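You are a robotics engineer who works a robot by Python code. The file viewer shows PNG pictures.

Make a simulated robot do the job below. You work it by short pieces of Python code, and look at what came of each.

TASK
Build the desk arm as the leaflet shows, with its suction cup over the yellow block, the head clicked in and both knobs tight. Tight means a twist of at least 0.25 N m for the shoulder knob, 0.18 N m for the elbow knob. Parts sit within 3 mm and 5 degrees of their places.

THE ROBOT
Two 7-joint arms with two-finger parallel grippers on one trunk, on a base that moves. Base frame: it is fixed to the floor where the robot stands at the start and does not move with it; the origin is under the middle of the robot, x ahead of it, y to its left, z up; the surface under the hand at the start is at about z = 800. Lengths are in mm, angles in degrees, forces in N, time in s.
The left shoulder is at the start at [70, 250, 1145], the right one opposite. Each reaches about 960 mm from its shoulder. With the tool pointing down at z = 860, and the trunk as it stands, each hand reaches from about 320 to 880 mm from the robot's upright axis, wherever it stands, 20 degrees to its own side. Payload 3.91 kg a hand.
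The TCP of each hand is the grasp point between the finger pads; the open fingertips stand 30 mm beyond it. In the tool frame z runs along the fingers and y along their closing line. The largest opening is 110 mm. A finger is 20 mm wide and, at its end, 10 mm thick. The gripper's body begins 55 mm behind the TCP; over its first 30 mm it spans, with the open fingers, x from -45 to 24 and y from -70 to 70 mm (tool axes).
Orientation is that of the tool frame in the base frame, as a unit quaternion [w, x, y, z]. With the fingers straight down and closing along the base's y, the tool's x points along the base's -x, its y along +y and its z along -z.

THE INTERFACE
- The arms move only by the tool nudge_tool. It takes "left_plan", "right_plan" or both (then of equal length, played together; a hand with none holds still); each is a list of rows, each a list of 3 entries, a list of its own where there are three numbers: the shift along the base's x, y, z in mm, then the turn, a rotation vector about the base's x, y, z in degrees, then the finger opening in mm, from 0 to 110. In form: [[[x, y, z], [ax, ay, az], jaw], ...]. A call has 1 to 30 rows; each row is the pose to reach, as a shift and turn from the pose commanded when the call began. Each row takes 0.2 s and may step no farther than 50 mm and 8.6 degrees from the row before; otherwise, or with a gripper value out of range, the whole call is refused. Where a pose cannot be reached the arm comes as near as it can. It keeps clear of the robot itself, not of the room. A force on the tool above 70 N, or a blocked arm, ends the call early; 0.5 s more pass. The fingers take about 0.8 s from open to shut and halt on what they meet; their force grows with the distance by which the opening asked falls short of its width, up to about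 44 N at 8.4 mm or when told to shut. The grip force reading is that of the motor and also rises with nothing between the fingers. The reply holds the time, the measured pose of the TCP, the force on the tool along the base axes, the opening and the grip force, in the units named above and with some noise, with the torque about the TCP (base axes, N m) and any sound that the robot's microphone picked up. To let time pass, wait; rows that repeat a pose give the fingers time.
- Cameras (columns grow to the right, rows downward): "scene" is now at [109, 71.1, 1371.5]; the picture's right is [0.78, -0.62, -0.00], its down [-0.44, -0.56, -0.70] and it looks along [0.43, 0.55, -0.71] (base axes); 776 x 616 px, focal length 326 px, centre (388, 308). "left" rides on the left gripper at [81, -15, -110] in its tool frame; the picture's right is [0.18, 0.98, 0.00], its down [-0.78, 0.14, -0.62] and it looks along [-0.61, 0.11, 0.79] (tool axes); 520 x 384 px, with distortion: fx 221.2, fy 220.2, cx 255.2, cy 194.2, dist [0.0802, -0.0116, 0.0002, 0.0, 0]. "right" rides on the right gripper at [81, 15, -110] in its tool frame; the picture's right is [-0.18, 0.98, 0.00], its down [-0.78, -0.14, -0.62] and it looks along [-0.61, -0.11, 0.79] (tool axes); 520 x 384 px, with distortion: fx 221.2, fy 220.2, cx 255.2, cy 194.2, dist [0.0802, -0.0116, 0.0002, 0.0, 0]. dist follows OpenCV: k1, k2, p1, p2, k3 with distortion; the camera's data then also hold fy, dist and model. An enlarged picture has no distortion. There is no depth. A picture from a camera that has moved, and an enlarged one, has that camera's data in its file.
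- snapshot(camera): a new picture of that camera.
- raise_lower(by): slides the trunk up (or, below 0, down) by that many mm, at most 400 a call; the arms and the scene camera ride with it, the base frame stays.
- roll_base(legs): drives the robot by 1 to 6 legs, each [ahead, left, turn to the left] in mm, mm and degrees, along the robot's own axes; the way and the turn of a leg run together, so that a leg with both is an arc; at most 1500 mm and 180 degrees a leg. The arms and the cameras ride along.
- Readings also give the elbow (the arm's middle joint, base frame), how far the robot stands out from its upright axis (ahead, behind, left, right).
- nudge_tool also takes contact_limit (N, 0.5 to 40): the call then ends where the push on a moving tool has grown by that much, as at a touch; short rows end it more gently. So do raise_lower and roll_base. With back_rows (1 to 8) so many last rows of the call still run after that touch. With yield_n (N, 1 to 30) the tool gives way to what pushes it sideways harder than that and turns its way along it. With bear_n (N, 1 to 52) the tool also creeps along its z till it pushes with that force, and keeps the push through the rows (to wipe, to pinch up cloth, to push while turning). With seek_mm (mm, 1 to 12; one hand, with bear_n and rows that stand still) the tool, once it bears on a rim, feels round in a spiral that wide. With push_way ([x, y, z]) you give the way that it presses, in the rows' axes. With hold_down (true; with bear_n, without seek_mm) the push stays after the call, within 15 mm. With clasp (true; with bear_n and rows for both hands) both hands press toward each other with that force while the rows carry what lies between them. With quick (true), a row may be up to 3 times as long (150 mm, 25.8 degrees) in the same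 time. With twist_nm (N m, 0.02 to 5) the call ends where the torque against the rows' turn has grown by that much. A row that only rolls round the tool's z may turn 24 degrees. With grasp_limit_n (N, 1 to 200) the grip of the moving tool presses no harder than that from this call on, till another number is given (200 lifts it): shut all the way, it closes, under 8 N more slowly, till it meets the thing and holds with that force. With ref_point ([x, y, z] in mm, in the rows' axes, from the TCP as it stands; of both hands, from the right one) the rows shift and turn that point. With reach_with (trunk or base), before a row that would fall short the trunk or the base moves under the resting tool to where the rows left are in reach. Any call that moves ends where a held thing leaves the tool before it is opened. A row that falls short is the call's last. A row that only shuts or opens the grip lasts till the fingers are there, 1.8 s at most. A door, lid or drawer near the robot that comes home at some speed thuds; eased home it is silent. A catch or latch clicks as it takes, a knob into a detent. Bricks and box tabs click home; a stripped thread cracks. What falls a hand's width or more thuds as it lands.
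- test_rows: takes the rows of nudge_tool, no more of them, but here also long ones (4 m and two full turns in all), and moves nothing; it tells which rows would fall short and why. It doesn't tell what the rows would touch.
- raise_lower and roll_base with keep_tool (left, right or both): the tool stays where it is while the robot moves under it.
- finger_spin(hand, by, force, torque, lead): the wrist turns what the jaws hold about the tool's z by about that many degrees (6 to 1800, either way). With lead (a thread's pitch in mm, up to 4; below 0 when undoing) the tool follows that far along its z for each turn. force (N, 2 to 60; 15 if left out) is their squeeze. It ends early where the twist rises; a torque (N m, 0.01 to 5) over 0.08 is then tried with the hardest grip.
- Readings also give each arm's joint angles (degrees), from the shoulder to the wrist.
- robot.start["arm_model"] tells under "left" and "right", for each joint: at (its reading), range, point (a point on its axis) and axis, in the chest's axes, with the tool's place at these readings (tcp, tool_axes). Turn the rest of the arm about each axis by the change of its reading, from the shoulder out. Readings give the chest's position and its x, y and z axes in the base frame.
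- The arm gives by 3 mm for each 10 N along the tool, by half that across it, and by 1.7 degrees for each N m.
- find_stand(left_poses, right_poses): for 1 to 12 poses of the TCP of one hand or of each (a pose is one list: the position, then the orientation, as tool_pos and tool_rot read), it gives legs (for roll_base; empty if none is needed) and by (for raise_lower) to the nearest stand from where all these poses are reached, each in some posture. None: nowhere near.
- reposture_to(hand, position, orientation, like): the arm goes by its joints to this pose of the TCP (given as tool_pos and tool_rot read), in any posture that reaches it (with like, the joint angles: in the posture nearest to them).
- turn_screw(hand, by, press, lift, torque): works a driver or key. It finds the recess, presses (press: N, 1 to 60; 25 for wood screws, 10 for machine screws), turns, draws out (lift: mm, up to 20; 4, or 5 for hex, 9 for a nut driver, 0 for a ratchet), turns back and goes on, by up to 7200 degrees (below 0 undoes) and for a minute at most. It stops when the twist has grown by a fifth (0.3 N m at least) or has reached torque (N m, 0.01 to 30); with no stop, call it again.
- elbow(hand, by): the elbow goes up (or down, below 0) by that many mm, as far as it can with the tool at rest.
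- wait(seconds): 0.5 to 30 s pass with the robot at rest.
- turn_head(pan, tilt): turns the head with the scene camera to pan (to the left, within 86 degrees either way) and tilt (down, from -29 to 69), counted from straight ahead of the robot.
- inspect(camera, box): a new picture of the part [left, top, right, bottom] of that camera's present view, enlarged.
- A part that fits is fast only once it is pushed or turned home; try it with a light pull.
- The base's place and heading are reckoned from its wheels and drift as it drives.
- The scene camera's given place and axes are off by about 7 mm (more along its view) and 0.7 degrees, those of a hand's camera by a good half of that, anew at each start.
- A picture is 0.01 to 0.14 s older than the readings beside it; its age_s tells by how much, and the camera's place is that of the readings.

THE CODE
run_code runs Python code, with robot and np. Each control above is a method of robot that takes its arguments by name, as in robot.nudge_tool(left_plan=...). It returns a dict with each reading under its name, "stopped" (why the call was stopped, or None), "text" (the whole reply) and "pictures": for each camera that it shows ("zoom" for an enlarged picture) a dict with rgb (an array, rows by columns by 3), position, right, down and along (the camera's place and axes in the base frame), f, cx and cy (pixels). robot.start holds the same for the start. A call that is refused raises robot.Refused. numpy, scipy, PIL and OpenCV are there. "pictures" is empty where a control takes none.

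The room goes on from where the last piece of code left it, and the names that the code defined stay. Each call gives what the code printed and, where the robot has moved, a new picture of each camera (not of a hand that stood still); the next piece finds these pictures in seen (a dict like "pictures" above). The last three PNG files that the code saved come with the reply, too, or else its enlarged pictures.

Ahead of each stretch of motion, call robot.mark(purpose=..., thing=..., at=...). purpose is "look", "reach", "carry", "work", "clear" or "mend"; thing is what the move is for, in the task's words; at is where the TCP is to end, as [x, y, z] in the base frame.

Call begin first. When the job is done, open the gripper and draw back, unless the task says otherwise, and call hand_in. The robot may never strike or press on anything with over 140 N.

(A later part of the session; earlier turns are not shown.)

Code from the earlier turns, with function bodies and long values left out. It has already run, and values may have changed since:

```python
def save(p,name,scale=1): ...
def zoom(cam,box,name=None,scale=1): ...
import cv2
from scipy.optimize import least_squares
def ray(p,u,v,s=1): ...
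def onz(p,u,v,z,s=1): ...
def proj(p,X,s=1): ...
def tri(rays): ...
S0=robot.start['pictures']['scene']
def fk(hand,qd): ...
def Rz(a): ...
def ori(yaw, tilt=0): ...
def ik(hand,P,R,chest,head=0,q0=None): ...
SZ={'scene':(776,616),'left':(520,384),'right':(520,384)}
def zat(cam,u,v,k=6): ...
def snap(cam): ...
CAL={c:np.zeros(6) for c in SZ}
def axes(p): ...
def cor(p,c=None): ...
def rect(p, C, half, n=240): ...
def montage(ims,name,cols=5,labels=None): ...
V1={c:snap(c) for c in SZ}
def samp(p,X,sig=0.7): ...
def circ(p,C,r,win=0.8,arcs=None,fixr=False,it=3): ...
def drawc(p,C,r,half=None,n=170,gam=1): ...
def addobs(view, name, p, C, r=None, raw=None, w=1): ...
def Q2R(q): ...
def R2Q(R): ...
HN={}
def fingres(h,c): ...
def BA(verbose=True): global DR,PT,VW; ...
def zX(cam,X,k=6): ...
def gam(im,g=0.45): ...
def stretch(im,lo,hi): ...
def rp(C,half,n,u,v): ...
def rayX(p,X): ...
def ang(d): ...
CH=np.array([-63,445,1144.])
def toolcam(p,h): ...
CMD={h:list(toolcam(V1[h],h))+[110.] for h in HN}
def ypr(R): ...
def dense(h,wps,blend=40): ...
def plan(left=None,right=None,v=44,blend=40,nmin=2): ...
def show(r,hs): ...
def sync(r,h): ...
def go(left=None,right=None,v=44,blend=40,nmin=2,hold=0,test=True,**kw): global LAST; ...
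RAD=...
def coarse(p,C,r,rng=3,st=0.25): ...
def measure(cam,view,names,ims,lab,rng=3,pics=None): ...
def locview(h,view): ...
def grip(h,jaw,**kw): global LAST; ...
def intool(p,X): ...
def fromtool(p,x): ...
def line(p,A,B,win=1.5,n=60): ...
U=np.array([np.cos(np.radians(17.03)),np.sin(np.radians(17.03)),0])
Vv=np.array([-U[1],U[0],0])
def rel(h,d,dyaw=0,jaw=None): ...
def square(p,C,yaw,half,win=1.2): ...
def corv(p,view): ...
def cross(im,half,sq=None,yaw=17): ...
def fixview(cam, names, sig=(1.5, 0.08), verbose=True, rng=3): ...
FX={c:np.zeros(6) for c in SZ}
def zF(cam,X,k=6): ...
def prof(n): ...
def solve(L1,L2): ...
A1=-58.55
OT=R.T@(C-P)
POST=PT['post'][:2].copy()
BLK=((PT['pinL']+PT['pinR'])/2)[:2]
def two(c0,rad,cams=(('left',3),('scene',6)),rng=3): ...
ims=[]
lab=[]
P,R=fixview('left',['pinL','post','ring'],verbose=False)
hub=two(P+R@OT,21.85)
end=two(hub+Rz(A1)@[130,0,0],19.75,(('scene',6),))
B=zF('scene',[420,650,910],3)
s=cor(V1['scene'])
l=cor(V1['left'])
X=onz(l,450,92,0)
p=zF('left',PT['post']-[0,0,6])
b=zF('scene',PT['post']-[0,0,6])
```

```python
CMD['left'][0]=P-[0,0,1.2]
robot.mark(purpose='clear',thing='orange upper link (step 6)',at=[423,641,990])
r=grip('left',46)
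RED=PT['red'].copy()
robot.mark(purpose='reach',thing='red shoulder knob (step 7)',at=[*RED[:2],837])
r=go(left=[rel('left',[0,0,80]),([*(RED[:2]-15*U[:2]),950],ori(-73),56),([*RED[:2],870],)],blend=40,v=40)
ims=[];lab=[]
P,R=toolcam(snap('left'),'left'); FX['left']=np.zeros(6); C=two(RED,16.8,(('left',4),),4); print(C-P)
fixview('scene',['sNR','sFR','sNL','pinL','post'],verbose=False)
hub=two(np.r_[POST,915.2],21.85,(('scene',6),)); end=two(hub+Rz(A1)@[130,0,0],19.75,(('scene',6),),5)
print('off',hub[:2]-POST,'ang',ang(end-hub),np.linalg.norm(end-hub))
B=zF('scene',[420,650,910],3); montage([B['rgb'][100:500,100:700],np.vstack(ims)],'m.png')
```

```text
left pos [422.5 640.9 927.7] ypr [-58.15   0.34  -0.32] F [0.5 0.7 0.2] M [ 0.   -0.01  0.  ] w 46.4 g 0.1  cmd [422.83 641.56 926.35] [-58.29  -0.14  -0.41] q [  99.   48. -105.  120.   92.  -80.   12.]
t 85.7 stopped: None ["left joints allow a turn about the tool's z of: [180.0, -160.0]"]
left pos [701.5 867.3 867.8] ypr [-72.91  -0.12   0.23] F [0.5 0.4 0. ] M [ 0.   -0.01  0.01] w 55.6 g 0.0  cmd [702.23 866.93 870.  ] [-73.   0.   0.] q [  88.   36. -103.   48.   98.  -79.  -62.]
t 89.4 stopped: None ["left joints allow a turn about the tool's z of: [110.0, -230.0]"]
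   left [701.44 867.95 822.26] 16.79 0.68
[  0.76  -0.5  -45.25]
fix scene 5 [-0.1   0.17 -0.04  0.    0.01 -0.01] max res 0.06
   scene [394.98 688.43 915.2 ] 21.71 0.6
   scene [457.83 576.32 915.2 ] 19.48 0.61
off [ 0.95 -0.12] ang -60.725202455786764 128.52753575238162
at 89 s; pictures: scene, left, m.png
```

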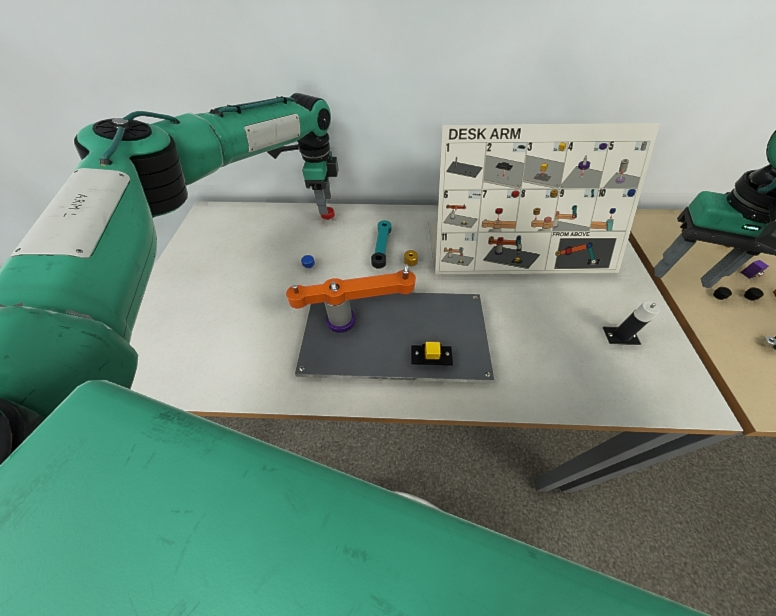

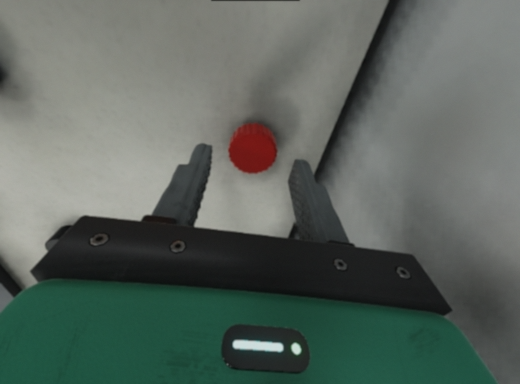

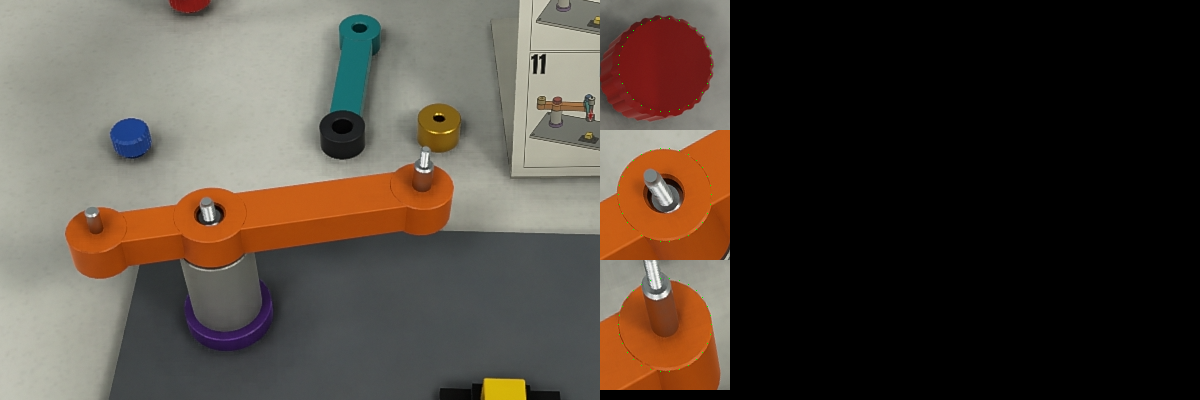

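```python
r=go(left=[rel('left',[.7,-.5,-30],0,50)],v=14,test=False)
r=grip('left',0,grasp_limit_n=25)
ims=[];lab=[]
P,R=toolcam(snap('left'),'left'); C=two(RED,16.8,(('left',3.5),),4); KT=R.T@(C-P); print(P,ypr(R),KT)
Rt=ori(17); Tg=np.r_[POST,928.4+21.8+6]-Rt@KT
robot.mark(purpose='carry',thing='red shoulder knob (step 7)',at=(Tg-[0,0,8]).tolist())
r=go(left=[rel('left',[-15,-5,75]),(Tg+[190,110,25],ori(-60)),(Tg+[0,0,40],Rt),(Tg,)],blend=50,v=40)
B=zX('scene',[*POST,940],6); montage([B['rgb'][100:500,100:700]]+ims,'m.png')
```

```text
left pos [701.9 867.3 838.3] ypr [-73.01   0.     0.  ] F [ 0.1 -0.3  0.1] M [-0.01 -0.01  0.  ] w 49.7 g 0.1  cmd [702.93 866.43 840.  ] [-73.   0.   0.] q [  86.   35. -102.   46.   98.  -77.  -63.]
t 90.7 stopped: None ["left joints allow a turn about the tool's z of: [100.0, -240.0]"]
left pos [702.8 868.2 836.6] ypr [-73.01   0.07   0.09] F [-0.2  0.   0.5] M [0.   0.03 0.02] w 36.4 g 22.3  cmd [702.93 866.43 840.  ] [-73.   0.   0.] q [  86.   35. -102.   46.   98.  -77.  -63.]
t 91.7 stopped: None ["left joints allow a turn about the tool's z of: [100.0, -240.0]"]
   left [700.54 866.93 822.26] 16.83 0.59
[700.8  866.61 838.6 ] [-73.21   0.03   0.14] [ 0.38 -0.2  16.34]
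left pos [394.3 689.7 972.1] ypr [17.14  0.11  0.02] F [-0.5 -0.4  0. ] M [-0.02 -0.01 -0.04] w 36.5 g 22.2  cmd [394.33 688.85 972.54] [17.  0.  0.] q [ 106.   57. -106.  126.   96.  -83.   84.]
t 96.4 stopped: None ["left joints allow a turn about the tool's z of: [250.0, -90.0]"]
at 96 s; pictures: scene, left, m.png
```

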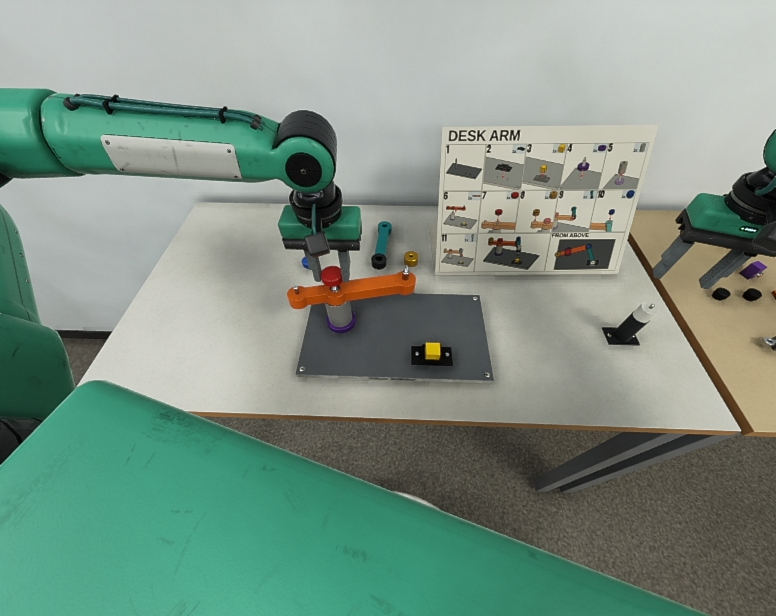

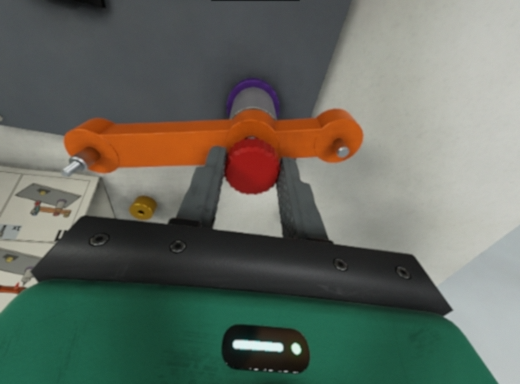

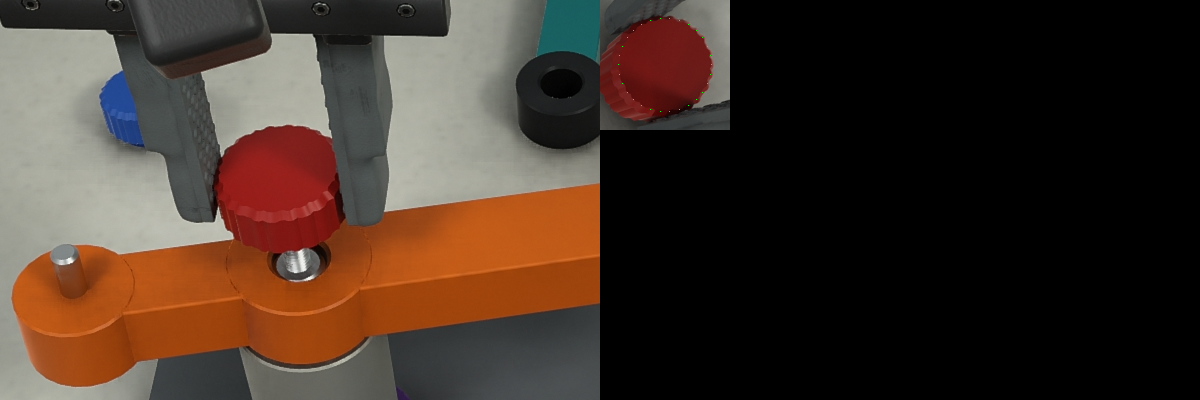

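```python
ims=[];lab=[]
RAD['ringP']=28.95
fixview('scene',['sNR','sFR','sNL','pinL','brass'],verbose=False)
p=zF('scene',np.r_[POST,824.7]); a0=ang(p['position']-PT['post']); Cp=circ(p,np.r_[POST,824.7],28.95,.8,arcs=[(a0-100,a0+100)],fixr=True); print('purple',Cp)
P,R=fixview('left',['brass'])
p=zF('left',np.r_[POST,824.7],5); a0=ang(p['position']-PT['post']); Cl=circ(p,coarse(p,np.r_[POST,824.7],28.95),28.95,.8,arcs=[(a0-100,a0+100)],fixr=True); print('purple left',Cl)
PT['ringP']=Cp[0]
def fixview(cam,names,sig=(1.5,.08),verbose=True,rng=3):
    ds=[];Xs=[]
    for n in names:
        v=cor(snap(cam)); dist=(PT[n]-v['position'])@v['along']; k=min(6,SZ[cam][1]/(v['f']*(2*RAD[n]+8)*1.5/dist))
        p=zX(cam,PT[n],max(k,1.2)); kw={}
        if n=='ringP': a0=ang(p['position']-PT[n]); kw=dict(arcs=[(a0-100,a0+100)],fixr=True)
        C,r1,q=circ(p,coarse(p,PT[n],RAD[n],rng),RAD[n],0.5,**kw)
        if verbose: print('  ',cam,n,(C-PT[n])[:2],round(r1,2),round(q,2))
        if q>0.6 and abs(r1-RAD[n])<max(.25,.03*RAD[n]): d=axes(p).T@(C-p['position']); ds.append(d/np.linalg.norm(d)); Xs.append(PT[n])
    raw=p['raw']; ds=np.array(ds);Xs=np.array(Xs)
    def f(e):
        q=cor(raw,CAL[cam]+e); return np.r_[np.cross(Xs-q['position'],ds@axes(q).T).ravel()/.1,e[:3]/sig[0],e[3:]/sig[1]]
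    s=least_squares(f,np.zeros(6),loss='soft_l1',f_scale=2); FX[cam]=s.x
    print('fix',cam,len(ds),s.x,'max res',round(np.abs(s.fun[:-6]).max()/10,2))
    if cam in HN:
        P,R=toolcam(cor(raw,s.x),cam); print('   tool',P,ypr(R),'read',toolcam(raw,cam)[0]); return P,R
P,R=fixview('left',['brass','ringP']); print('knob by hand',P+R@KT,(P+R@KT)[:2]-POST)
kn=two(P+R@KT,16.85,(('left',3.5),('scene',6))); print('off',kn[:2]-POST)
st=two(np.array([462.2,577,941.5]),2.2,(('left',6),('scene',6)),2)
en=two(np.array([461.8,577.6,911]),19.75,(('left',4),('scene',6)),2)
montage(ims,'m.png',6)
```

```text
fix scene 5 [ 0.06  0.58 -0.19  0.04 -0.    0.  ] max res 0.05
purple (array([393.92, 688.53, 824.7 ]), 28.95, 0.86)
   left brass [-0.61 -1.16] 16.93 0.91
fix left 1 [ 0.79  0.73  0.33 -0.01  0.02 -0.01] max res 0.0
   tool [394.58 688.59 971.99] [17.03  0.15  0.03] read [394.26 687.5  971.78]
purple left (array([393.65, 688.11, 824.7 ]), 28.95, 0.83)
   left brass [-0.62 -1.15] 16.93 0.93
   left ringP [-0.66 -1.57] 28.95 0.89
fix left 2 [ 1.04  1.1   0.54 -0.   -0.02  0.08] max res 0.03
   tool [394.87 688.92 972.02] [16.94  0.17  0.05] read [394.26 687.5  971.78]
knob by hand [394.52 688.62 955.68] [0.49 0.08]
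   left [394.81 688.67 955.68] 16.9 0.58
   scene [394.38 688.77 955.68] 16.69 0.57
  tri [394.9  688.9  955.26] [0.19 0.19]
off [0.87 0.35]
   left [463.59 576.52 941.5 ] 1.94 0.92
   scene [463.62 576.43 941.5 ] 1.98 0.86
  tri [463.72 576.45 941.39] [0.01 0.01]
   left [460.88 578.81 911.  ] 19.74 0.68
   scene [461.48 577.19 911.  ] 19.47 0.55
  tri [463.09 577.7  908.74] [0.28 0.28]
at 96 s; pictures: m.png
```

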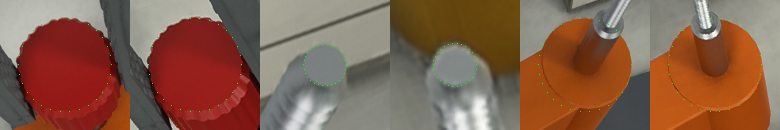

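```python
r=go(left=[rel('left',[-.6,-.2,-2]),rel('left',[-.6,-.2,-19])],v=2.5,blend=.5,test=False,contact_limit=5)
ims=[];lab=[]
P,R=fixview('left',['brass','ringP'],verbose=False); print('knob by hand',P+R@KT,(P+R@KT)[:2]-POST)
B=zX('scene',[*POST,935],6); montage([B['rgb'][100:500,100:700]],'m.png')
```

```text
left pos [394.3 688.3 958.2] ypr [17.14  0.02 -0.11] F [ 0.6 -1.8 -0.7] M [-0.04 -0.03  0.05] w 36.5 g 22.0  cmd [393.75 689.14 957.98] [17.05  0.07 -0.07] q [ 105.   57. -106.  126.   94.  -82.   84.]
t 98.7 stopped: stopped in row 9 (left hand): the force on the tool changed by as much as was asked; the commanded pose now lies on the row's line, as far along as the tool got ["left joints allow a turn about the tool's z of: [250.0, -90.0]", "stopped in row 9 (left hand): the force on the tool changed by as much as was asked; the commanded pose now lies on the row's line, as far along as the tool got"]
fix left 2 [-0.31  0.34 -0.04  0.01 -0.05  0.09] max res 0.03
   tool [394.14 688.86 958.21] [16.95  0.08 -0.05] read [393.75 689.14 957.98]
knob by hand [393.82 688.53 941.87] [-0.2  -0.01]
at 99 s; pictures: scene, left, m.png
```

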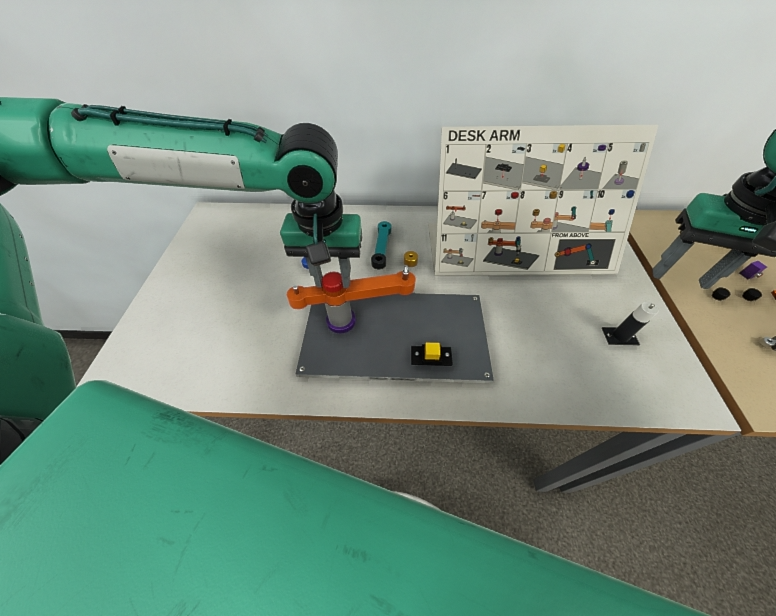

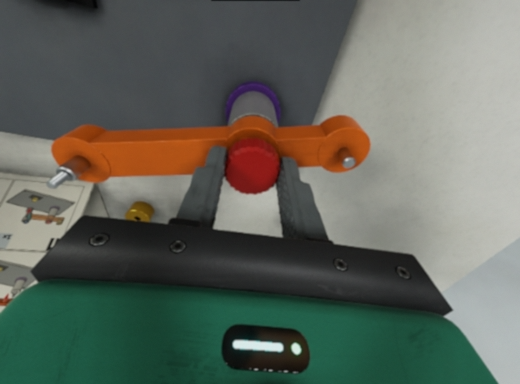

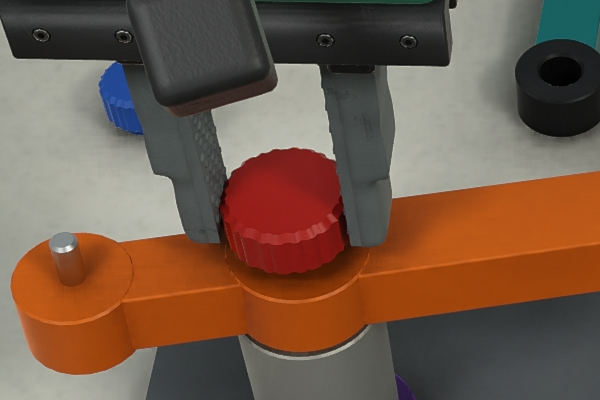

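```python
robot.mark(purpose='work',thing='red shoulder knob (step 7)',at=[*POST,953])
n=6
r=robot.nudge_tool(left_plan=[[[0,0,-.5-.42*(i+1)/n],[0,0,-120*(i+1)/n],0] for i in range(n)],twist_nm=0.2,grasp_limit_n=200); sync(r,'left'); show(r,['left'])
def state(c0,rad,studz=None):
    global ims,lab
    fixview('scene',['sNR','sFR','sNL','pinL'],verbose=False)
    p=zF('scene',c0); C,r1,q=circ(p,coarse(p,c0,rad,4),rad,.6); ims.append(drawc(p,C,r1,n=200))
    o,d=rayX(p,C); X,e=tri([(o,d),(np.array(c0,float),np.array([0,0,1.]))]); print('knob top z',round(X[2],2),'side',round(2*e[0],2),q)
    return p
if not r['stopped']:
    r=robot.finger_spin(hand='left',by=720,lead=1.25); sync(r,'left'); CMD['left'][2]=r['left_width']; show(r,['left'])
ims=[];lab=[]
p=state(np.r_[POST,939.5],16.8)
st=two(np.array([463.7,576.5,941.5]),2.0,(('scene',6),),4)
montage([p['rgb'][100:500,100:700],ims[0],ims[1]],'m.png')
```

```text
left pos [394.1 688.1 957.7] ypr [-102.66   -0.02   -0.16] F [ 1.1 -2.6  2.5] M [-0.04 -0.02  0.01] w 36.0 g 42.3  cmd [393.81 688.4  958.93] [-103.     -0.16   -0.01] q [ 103.   58. -105.  126.   94.  -83.  -36.]
t 100.4 stopped: None ["left joints allow a turn about the tool's z of: [130.0, -210.0]"]
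left pos [393.1 688.2 957.6] ypr [-103.08   -0.36    0.45] F [0.6 0.3 0.4] M [ 0.01 -0.04  0.  ] w 56.6 g 0.1  cmd [393.41 689.17 956.37] [-103.33   -0.26    0.38] q [  66.   55.  -62.  126.   84. -104.  -37.]
t 133.3 stopped: None ['fingers rolled: 720.0', 'strokes: 6']
fix scene 4 [-0.18  0.16 -0.03  0.01  0.01 -0.01] max res 0.02
knob top z 938.7 side 0.18 0.5083333333333333
   scene [464.9 577.7 941.5] 2.03 0.83
at 133 s; pictures: scene, left, m.png
```

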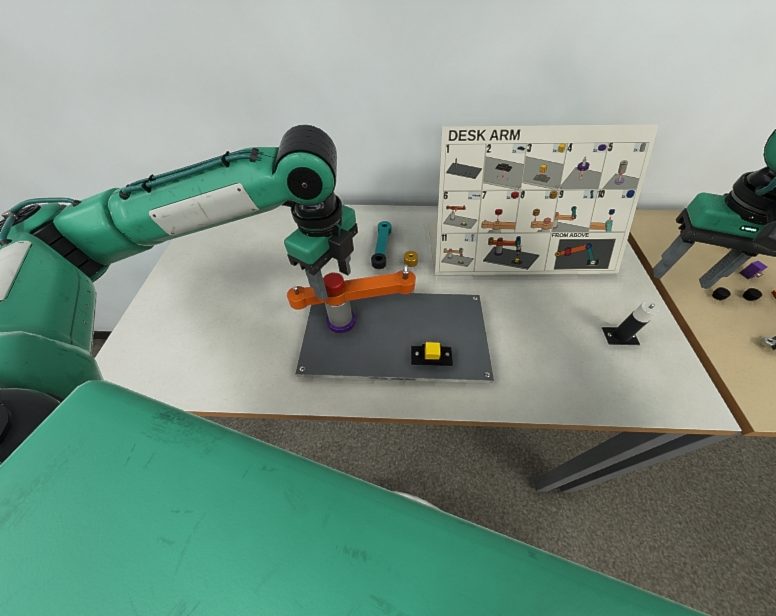

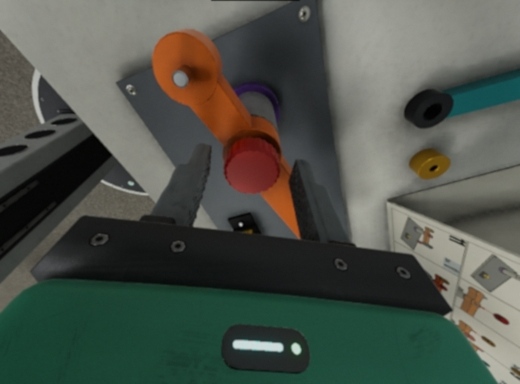

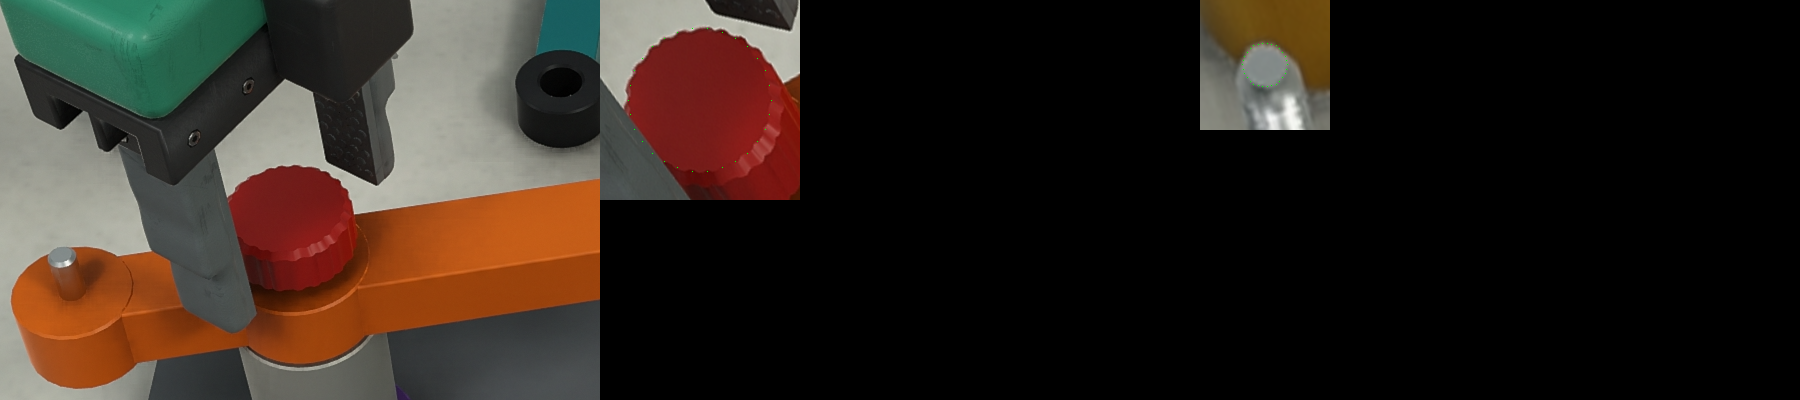

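```python
print(r['left_elbow'])
ims=[];lab=[]
P,R=fixview('left',['brass','ring','sFL','sNL'],verbose=False)
c0=np.r_[POST,932]-Rz(A1)@[66,0,0]
pn=two(c0,3.0,(('left',6),('scene',6)),3); print('angle',ang(POST-pn[:2]),np.linalg.norm(POST-pn[:2]))
pe=two(pn-[0,0,16],18.0,(('left',3.5),('scene',6)),2); print('angle',ang(POST-pe[:2]),np.linalg.norm(POST-pe[:2]))
print('pin to stud',ang(st-pn))
montage(ims,'m.png')
```

```text
[228.3, 1011.1, 1056.6]
fix left 4 [ 0.65  0.16  0.33  0.    0.02 -0.01] max res 0.03
   tool [394.08 688.81 956.21] [-103.31   -0.26    0.38] read [393.41 689.17 956.37]
   left [359.58 744.34 932.  ] 3.06 1.0
   scene [361.62 745.88 932.  ] 3.09 0.71
  tri [360.23 744.67 933.96] [0.07 0.07]
angle -58.93806873800571 65.51475601493611
   left [359.94 745.14 917.96] 17.75 0.94
   scene [359.34 744.53 917.96] 17.79 0.8
  tri [359.78 745.   917.27] [0.04 0.04]
angle -58.7514890095925 66.03011788453094
pin to stud -57.9167147031112
at 133 s; pictures: m.png
```

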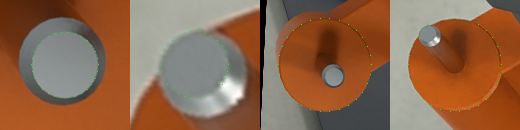

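```python
r=robot.finger_spin(hand='left',by=840,lead=1.25); sync(r,'left'); CMD['left'][2]=r['left_width']; show(r,['left'])
ims=[];lab=[]
p=state(np.r_[POST,937],16.8)
st=two(np.array([462.5,577.7,945.7]),2.0,(('scene',6),),4)
en=two(np.array([462.5,577.7,915]),19.75,(('scene',6),),4)
pe=two(np.array([359.7,745,915]),17.8,(('scene',6),),4); print(ang(en-pe),ang(en[:2]-POST),np.linalg.norm(en[:2]-BLK))
B=zF('scene',[420,650,910],3); montage([B['rgb'][100:500,100:700],np.vstack(ims[1:])],'m.png')
```

```text
left pos [394.1 688.4 955.2] ypr [-4.59 -0.58 -0.09] F [0.1 0.  0.7] M [ 0.02 -0.02  0.02] w 55.8 g 0.1  cmd [393.05 689.   954.89] [-4.68 -0.59 -0.18] q [  58.   52.  -51.  126.   80. -110.   61.]
t 160.1 stopped: it turns too hard, or the strokes slip, at about 0.45 N m ['fingers rolled: 261.0', 'strokes: 6', 'stopped: it turns too hard, or the strokes slip, at about 0.45 N m']
fix scene 4 [-0.21  0.09 -0.02  0.01  0.02 -0.  ] max res 0.03
knob top z 937.8 side 0.0 0.5916666666666667
   scene [462.05 577.96 945.7 ] 2.04 0.86
   scene [460.92 577.56 915.  ] 19.79 0.89
   scene [359.93 745.5  915.  ] 17.85 0.89
-58.98182059945379 -58.92364423845264 119.38258161595915
at 160 s; pictures: scene, left, m.png
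```

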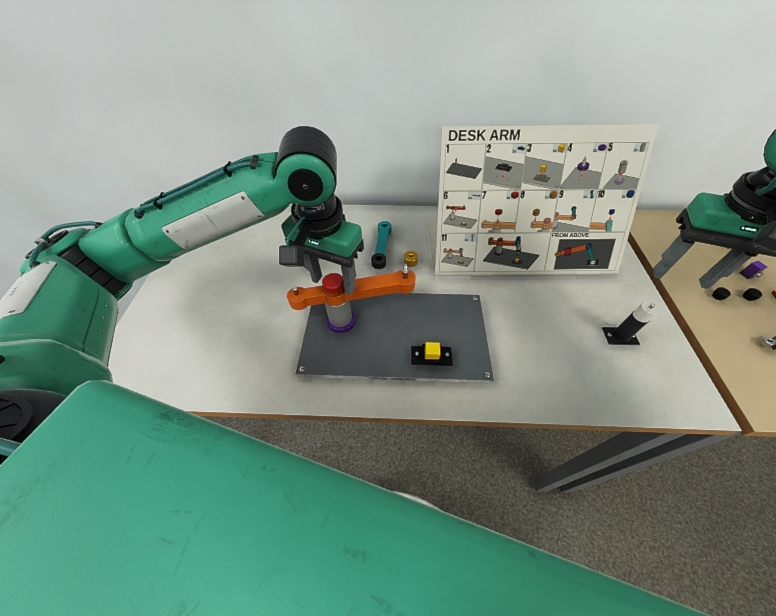

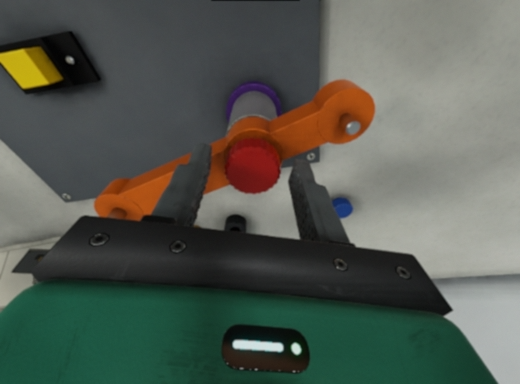

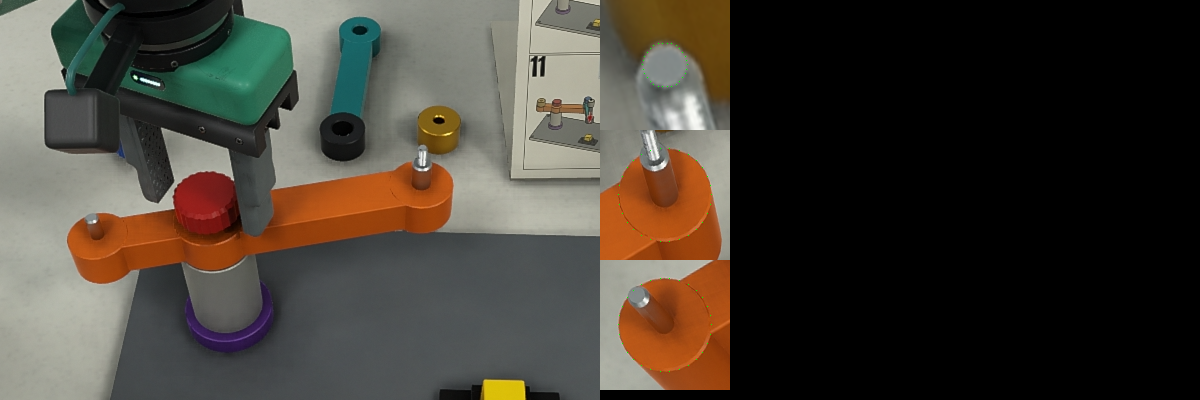

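```python
r=grip('left',0)
r=robot.nudge_tool(left_plan=[[[0,0,0],[0,0,-.5*(i+1)],0] for i in range(24)],twist_nm=0.33); sync(r,'left'); show(r,['left'])
```

```text
left pos [392.7 689.3 954.9] ypr [-4.47 -0.46 -0.1 ] F [0.2 1.7 2.6] M [-0.05  0.14  0.01] w 36.1 g 43.2  cmd [393.05 689.   954.89] [-4.68 -0.59 -0.18] q [  58.   52.  -51.  126.   80. -110.   61.]
t 161.1 stopped: None ["left joints allow a turn about the tool's z of: [230.0, -110.0]"]
left pos [392.7 689.3 954.9] ypr [-4.93 -0.35 -0.21] F [0.3 0.1 1.1] M [ 0.15 -0.22 -0.03] w 36.1 g 43.8  cmd [393.01 689.04 956.05] [-5.02 -0.5  -0.23] q [  61.   53.  -55.  126.   82. -108.   61.]
t 162.3 stopped: stopped in row 4 (left hand): the torque grew by the amount asked; the commanded pose is now the measured one ["left joints allow a turn about the tool's z of: [230.0, -110.0]", 'stopped in row 4 (left hand): the torque grew by the amount asked; the commanded pose is now the measured one']
at 162 s; pictures: scene, left
```

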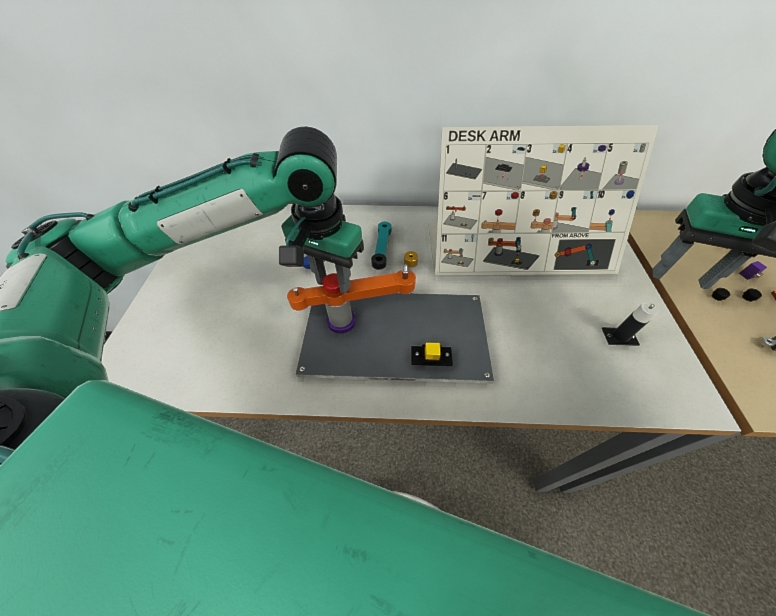

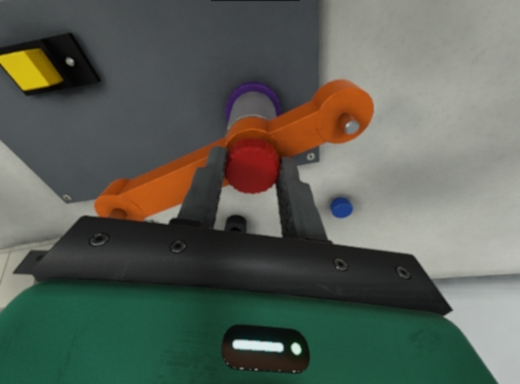

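```python
S0c=dict(S0);S0c['cam']='scene';S0c=cor(S0c); s=cor(V1['scene'])
for a,b in(((467,156),(443,127)),((428,278),(436,275))):
    X,e=tri([ray(S0c,*a),ray(s,*b)]); print(X,X@U,X@Vv,np.round(e,1))
print(PT['brass']@U,PT['brass']@Vv,PT['teal']@U,PT['teal']@Vv,PT['ring']@U,PT['ring']@Vv)
for P,y,t in(([607,612,838],-73,-15),([357,750,970],-73,-15),([357,750,970],0,-15),([650,692,835],13,0),([420,540,975],43.7,0),([650,692,835],-167,0),([420,540,975],-136,0)):
    q,e,el=ik('left',P,ori(y,t),CH); print(P,y,np.round(q),round(e,1),el)
```

```text
[ 734.68  593.35 1061.78] 876.2438168810743 352.160245003113 [0.9 0.9]
[595.93 541.84 794.59] 728.4908846368046 343.5508069717185 [0.8 0.8]
764.0148088842448 400.9988059276297 874.9141450475149 468.2163449354515 754.9851209944169 476.50549185668126
[607, 612, 838] -73 [ 73.  36. -82.  83.  84. -73. -28.] 0.0 [ 323.9   912.52 1051.02]
[357, 750, 970] -73 [ 78.  78. -76. 131.  95. -79. -20.] 0.0 [ 104.07 1079.69 1130.3 ]
[357, 750, 970] 0 [ 87.  75. -86. 139.  78. -85.  64.] 0.0 [ 126.88 1073.27 1142.07]
[650, 692, 835] 13 [ 79.  33. -90.  69.  84. -81.  49.] 0.0 [ 344.01  892.85 1083.41]
[420, 540, 975] 43.7 [ 102.   34. -101.  116.   98.  -82.  124.] 0.0 [ 339.22  898.21 1215.01]
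[650, 692, 835] -167 [  80.   33.  -91.   69.   85.  -81. -131.] 0.0 [ 344.66  892.65 1086.47]
[420, 540, 975] -136 [ 101.   34. -100.  116.   97.  -83.  -56.] 0.0 [ 339.74  898.92 1210.24]
at 162 s; pictures: none, as the robot has not moved
```

```python
robot.mark(purpose='clear',thing='red shoulder knob (step 7)',at=[*POST,1010])
r=grip('left',54)
CMD['left'][0]=np.r_[POST,955.3]
RB=ori(-73,-18); BR=PT['brass'].copy(); GB=np.r_[BR[:2],813]-24*RB[:,2]; print(GB)
robot.mark(purpose='reach',thing='brass counterweight (step 8)',at=GB.tolist())
r=go(left=[rel('left',[0,0,60]),([510,655,1005],ori(-45,-10)),(GB-95*RB[:,2],RB),(GB-30*RB[:,2],)],blend=40,v=40)
ims=[];lab=[]
P,R=fixview('left',['brass','ring','teal'],verbose=False); print(GB-P)
fixview('scene',['sNR','sFR','sNL','pinL'],verbose=False)
B=zF('scene',[610,590,880],3); montage([B['rgb'][100:500,100:700]],'m.png')
```

```text
left pos [393.4 688.6 954.7] ypr [-4.93 -0.35 -0.21] F [-0.2  0.3 -0.2] M [0.01 0.03 0.  ] w 54.0 g 0.0  cmd [393.01 689.04 956.05] [-5.02 -0.5  -0.23] q [  61.   53.  -55.  126.   82. -108.   61.]
t 162.9 stopped: None ["left joints allow a turn about the tool's z of: [230.0, -110.0]"]
[610.9  614.27 835.83]
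left pos [608.5 622.5 863.8] ypr [-72.74 -18.06  -0.27] F [ 0.4 -0.9  0.6] M [ 0.04 -0.03  0.01] w 54.0 g 0.0  cmd [608.19 623.13 864.36] [-73. -18.   0.] q [ 68.  38. -70.  86.  81. -79. -29.]
t 166.8 stopped: None ["left joints allow a turn about the tool's z of: [140.0, -200.0]"]
fix left 3 [ 0.53  0.32 -1.25 -0.    0.04 -0.07] max res 0.04
   tool [608.27 623.08 864.4 ] [-72.89 -18.1   -0.17] read [608.03 622.01 863.47]
[  2.64  -8.81 -28.58]
fix scene 4 [-0.13  0.11 -0.08  0.    0.01  0.  ] max res 0.01
at 167 s; pictures: scene, left, m.png
```

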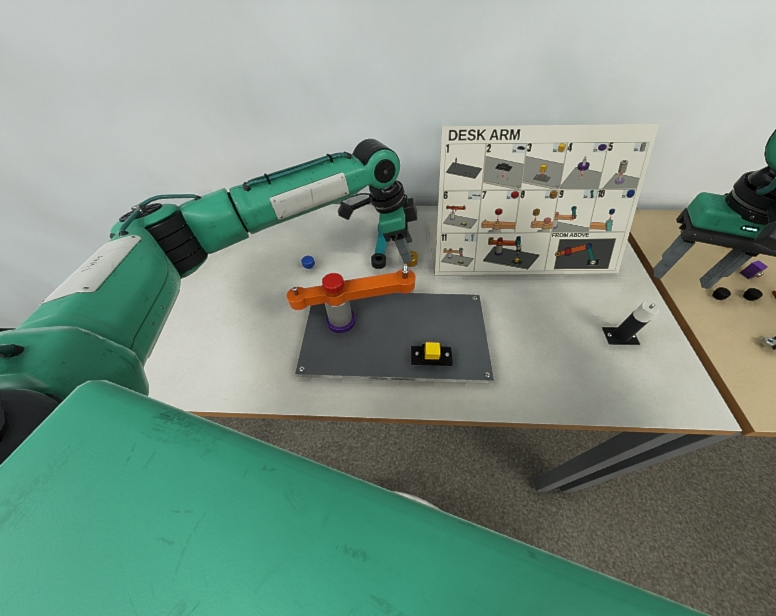

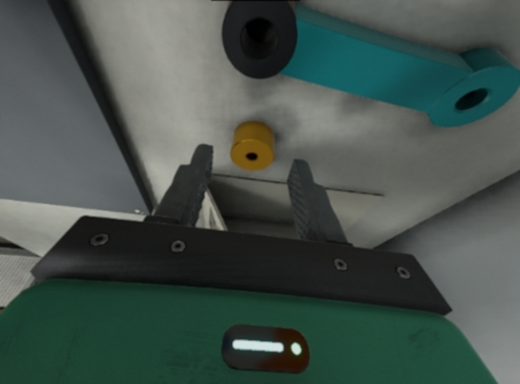

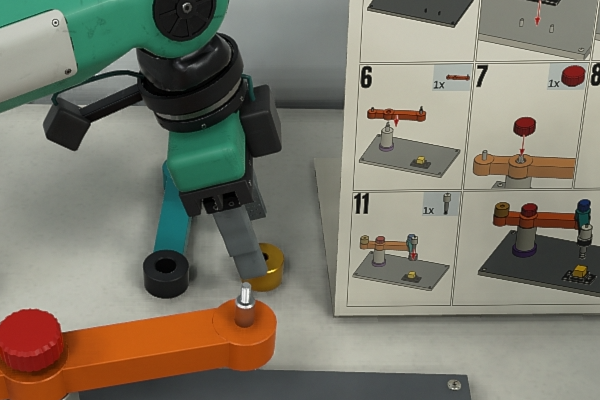

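```python
ims=[];lab=[]
pS=zF('scene',[359.8,745.3,932]); pinS,r1,q=circ(pS,coarse(pS,[359.8,745.3,932],3.05,2),3.05,.5); print('pin scene',pinS,r1,q); pinray=rayX(pS,pinS)
r=go(left=[rel('left',GB-P,0,50)],v=14,test=False)
r=grip('left',0,grasp_limit_n=30)
P,R=fixview('left',['teal'],verbose=False); C=two(BR,16.85,(('left',3.5),),3); BT=R.T@(C-P); print(BT); CMD['left'][0]=P
Tg=np.r_[pinS[:2],932+21+12]-RB@BT
robot.mark(purpose='carry',thing='brass counterweight (step 8)',at=(Tg-[0,0,29]).tolist())
r=go(left=[(P-110*RB[:,2],),(Tg+[130,-25,35],),(Tg+[0,0,35],),(Tg,)],blend=50,v=40)
B=zX('scene',[*pinS[:2],945],6); montage([B['rgb'][100:500,100:700]]+ims,'m.png')
```

```text
pin scene [359.92 745.42 932.  ] 2.9591254724436142 0.8583333333333333
left pos [610.  615.3 835.3] ypr [-72.74 -18.06  -0.27] F [-0.2 -0.4 -0.1] M [ 0.02  0.02 -0.02] w 51.3 g 0.1  cmd [610.83 614.32 835.78] [-73. -18.   0.] q [ 66.  36. -70.  84.  79. -77. -30.]
t 167.8 stopped: None ["left joints allow a turn about the tool's z of: [140.0, -240.0]"]
left pos [609.2 614.4 835.5] ypr [-72.68 -17.89  -0.26] F [ 0.  -0.9  0.4] M [-0.04 -0.04  0.  ] w 33.5 g 26.3  cmd [610.83 614.32 835.78] [-73. -18.   0.] q [ 66.  36. -70.  84.  79. -77. -30.]
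t 169.2 stopped: None ["left joints allow a turn about the tool's z of: [140.0, -240.0]"]
fix left 1 [-0.02 -0.77 -0.2   0.    0.   -0.  ] max res 0.0
   tool [609.92 614.73 835.47] [-72.95 -17.93  -0.34] read [610.24 614.22 836.  ]
   left [611.91 607.53 821.4 ] 16.93 0.8
[-2.77 -0.12 15.69]
left pos [358.2 754.1 979.3] ypr [-72.73 -17.97  -0.34] F [ 0.5 -1.4 -1.5] M [ 0.02  0.01 -0.01] w 33.5 g 26.3  cmd [357.84 752.61 979.06] [-73. -18.   0.] q [ 65.  79. -60. 131.  97. -81. -22.]
t 172.6 stopped: None ["left joints allow a turn about the tool's z of: [150.0, -190.0]"]
at 173 s; pictures: scene, left, m.png
```

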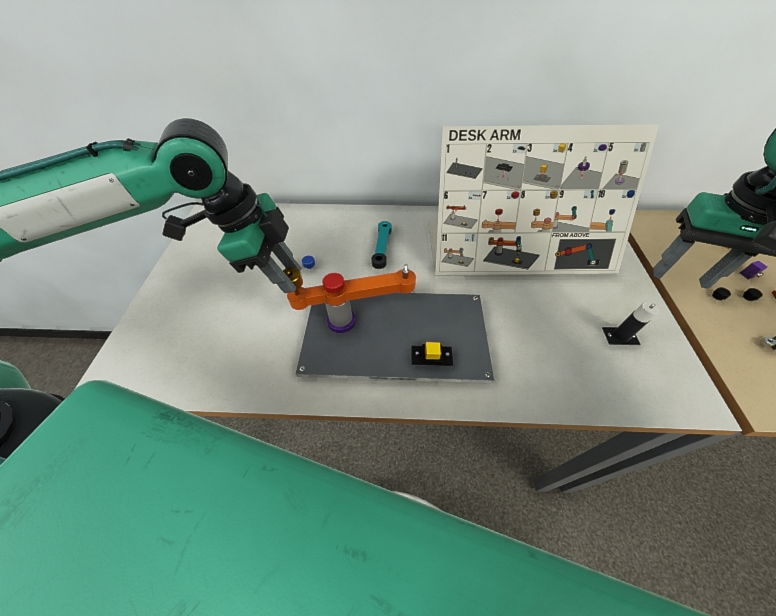

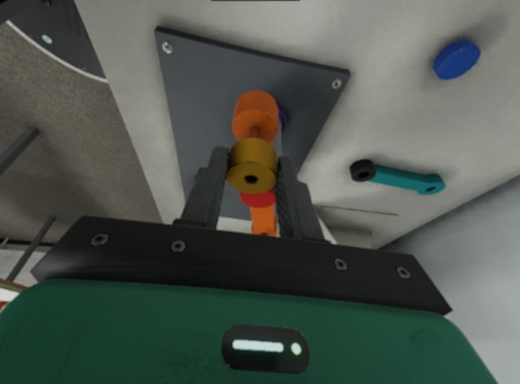

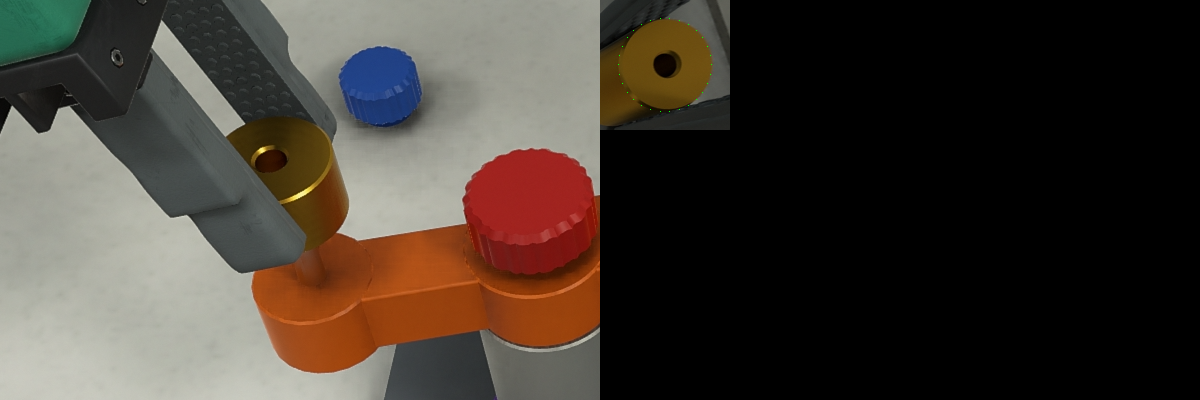

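```python
ims=[];lab=[]
P,R=fixview('left',['sNL','sFL','ring','teal']); fixview('scene',['sNR','sFR','sNL','pinL','ring'],verbose=False)
print(P+R@BT); br=two(P+R@BT,16.85,(('left',3.5),('scene',6)),2); bh=two(br,4.9,(('left',6),('scene',6)),1)
pe=two(np.array([359.9,745.4,915.2]),17.8,(('left',4),('scene',6)),2)
print('off',(br-pe)[:2],(bh-pe)[:2])
montage(ims,'m.png',6)
```

```text
left sNL [-0.98 -1.33] 4.86 1.0
   left sFL [-0.26 -0.78] 4.87 1.0
   left ring [ 0.63 -1.05] 17.99 0.82
   left teal [ 1.72 -1.16] 17.96 0.72
fix left 4 [ 1.32 -0.84  0.63  0.03 -0.07  0.01] max res 0.11
   tool [358.34 753.7  978.8 ] [-72.97 -17.95  -0.35] read [357.37 753.22 979.97]
fix scene 5 [-0.04  0.4  -0.09  0.03  0.   -0.  ] max res 0.04
[360.32 746.49 964.73]
   left [360.46 746.39 964.73] 16.98 0.7
   scene [360.15 745.97 964.73] 16.99 0.76
  tri [360.47 746.17 964.48] [0.11 0.11]
   left [360.79 745.24 964.48] 5.17 0.97
   scene [360.59 747.02 964.48] 5.15 0.53
  tri [360.14 746.44 965.37] [0.18 0.18]
   left [359.9  745.99 915.2 ] 17.89 0.89
   scene [359.76 745.37 915.2 ] 17.82 0.81
  tri [360.05 745.65 914.76] [0. 0.]
off [0.42 0.52] [0.1  0.79]
at 173 s; pictures: m.png
```

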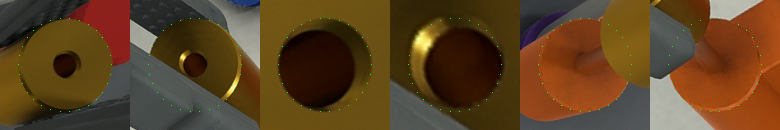

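```python
CMD['left'][0]=P
r=go(left=[rel('left',[-.35,-.65,-3]),rel('left',[-.35,-.65,-30])],v=4,blend=1,test=False,contact_limit=5)
ims=[];lab=[]
P,R=fixview('left',['sNL','sFL'],verbose=False); print(P+R@BT)
B=zX('scene',[*pinS[:2],930],6); montage([B['rgb'][100:500,100:700]]+ims,'m.png')
```

```text
left pos [357.  752.4 966.6] ypr [-72.84 -17.65  -0.28] F [ 0.  -0.4 -1.3] M [-0.01  0.01  0.  ] w 33.5 g 26.0  cmd [357.6  752.05 966.23] [-72.92 -17.89  -0.28] q [ 63.  79. -60. 131.  95. -79. -22.]
t 174.4 stopped: stopped in row 7 (left hand): the force on the tool changed by as much as was asked; the commanded pose now lies on the row's line, as far along as the tool got ["left joints allow a turn about the tool's z of: [150.0, -190.0]", "stopped in row 7 (left hand): the force on the tool changed by as much as was asked; the commanded pose now lies on the row's line, as far along as the tool got"]
fix left 2 [ 0.65 -0.29  0.08  0.   -0.03  0.08] max res 0.04
   tool [358.05 752.39 965.91] [-73.   -17.88  -0.23] read [357.6  752.05 966.23]
[360.06 745.2  951.83]
at 174 s; pictures: scene, left, m.png
```

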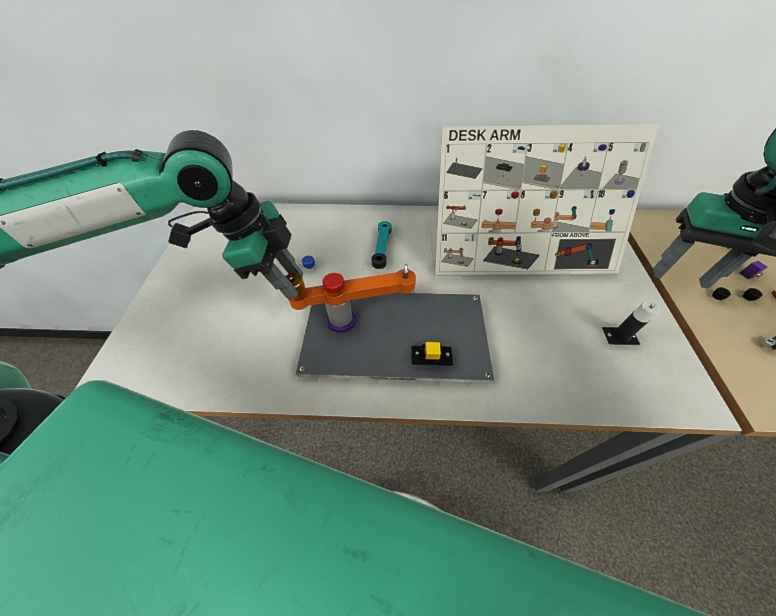

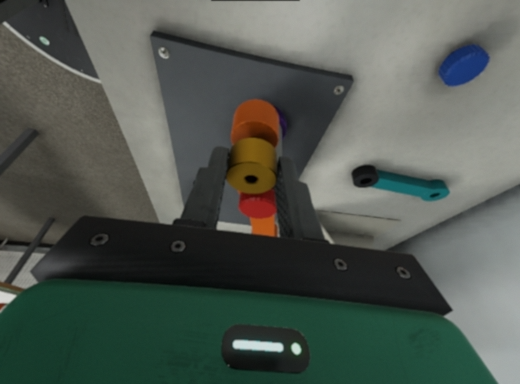

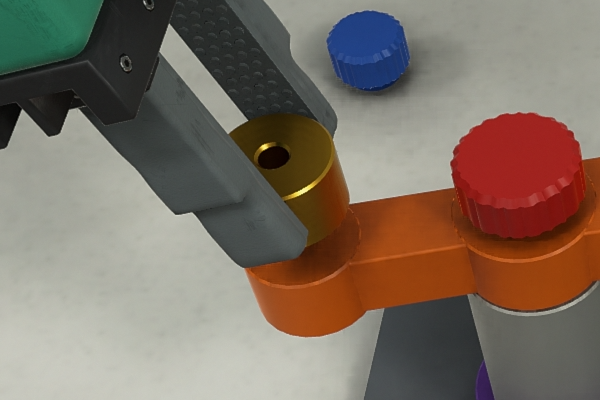

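```python
ims=[];lab=[]
P,R=fixview('left',['sNL','sFL','ring','teal'],verbose=False); fixview('scene',['sNR','sFR','sNL','pinL','ring'],verbose=False)
print(P+R@BT); br=two(P+R@BT,16.85,(('left',3.5),('scene',6)),2)
pe=two(np.array([359.9,745.4,914.9]),17.8,(('left',4),('scene',6)),1)
for cam,k in(('left',3.5),('scene',6)):
    p=zF(cam,br-[0,0,10],k); a0=ang(p['position']-br)
    arcs=[(a0-60,a0+60)] if cam=='left' else [(a0+15,a0+85)]
    ft=circ(p,br-[0,0,20.3],17.0,1,arcs=arcs,fixr=True); print(cam,'foot',ft); ims.append(drawc(p,ft[0],17,n=260,gam=.6))
    ft=circ(p,pe-[0,0,23],18.0,1,arcs=[(a0-60,a0+50)],fixr=True); print(cam,'link foot',ft)
print('off',(br-pe)[:2])
montage(ims,'m.png',6)
```

```text
fix left 4 [ 0.94 -0.23  0.14  0.02 -0.08  0.04] max res 0.1
   tool [358.24 752.41 965.88] [-73.   -17.88  -0.3 ] read [357.6  752.05 966.23]
fix scene 5 [ 0.07  0.4  -0.05  0.03 -0.01  0.  ] max res 0.03
[360.23 745.22 951.8 ]
   left [360.42 745.03 951.8 ] 16.98 0.68
   scene [360.2  744.88 951.8 ] 17.0 0.84
  tri [360.37 744.97 951.7 ] [0.09 0.09]
   left [360.17 744.64 914.9 ] 17.62 0.82
   scene [360.98 746.71 914.9 ] 17.95 0.71
  tri [359.82 745.78 916.37] [0.16 0.16]
left foot (array([360.15, 745.37, 931.4 ]), 17.0, 0.9666666666666667)
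left link foot (array([359.56, 746.3 , 893.37]), 18.0, 0.5636363636363636)
scene foot (array([359.94, 745.02, 931.4 ]), 17.0, 0.8)
scene link foot (array([359.14, 744.7 , 893.37]), 18.0, 0.9818181818181818)
off [ 0.55 -0.81]
at 174 s; pictures: m.png
```

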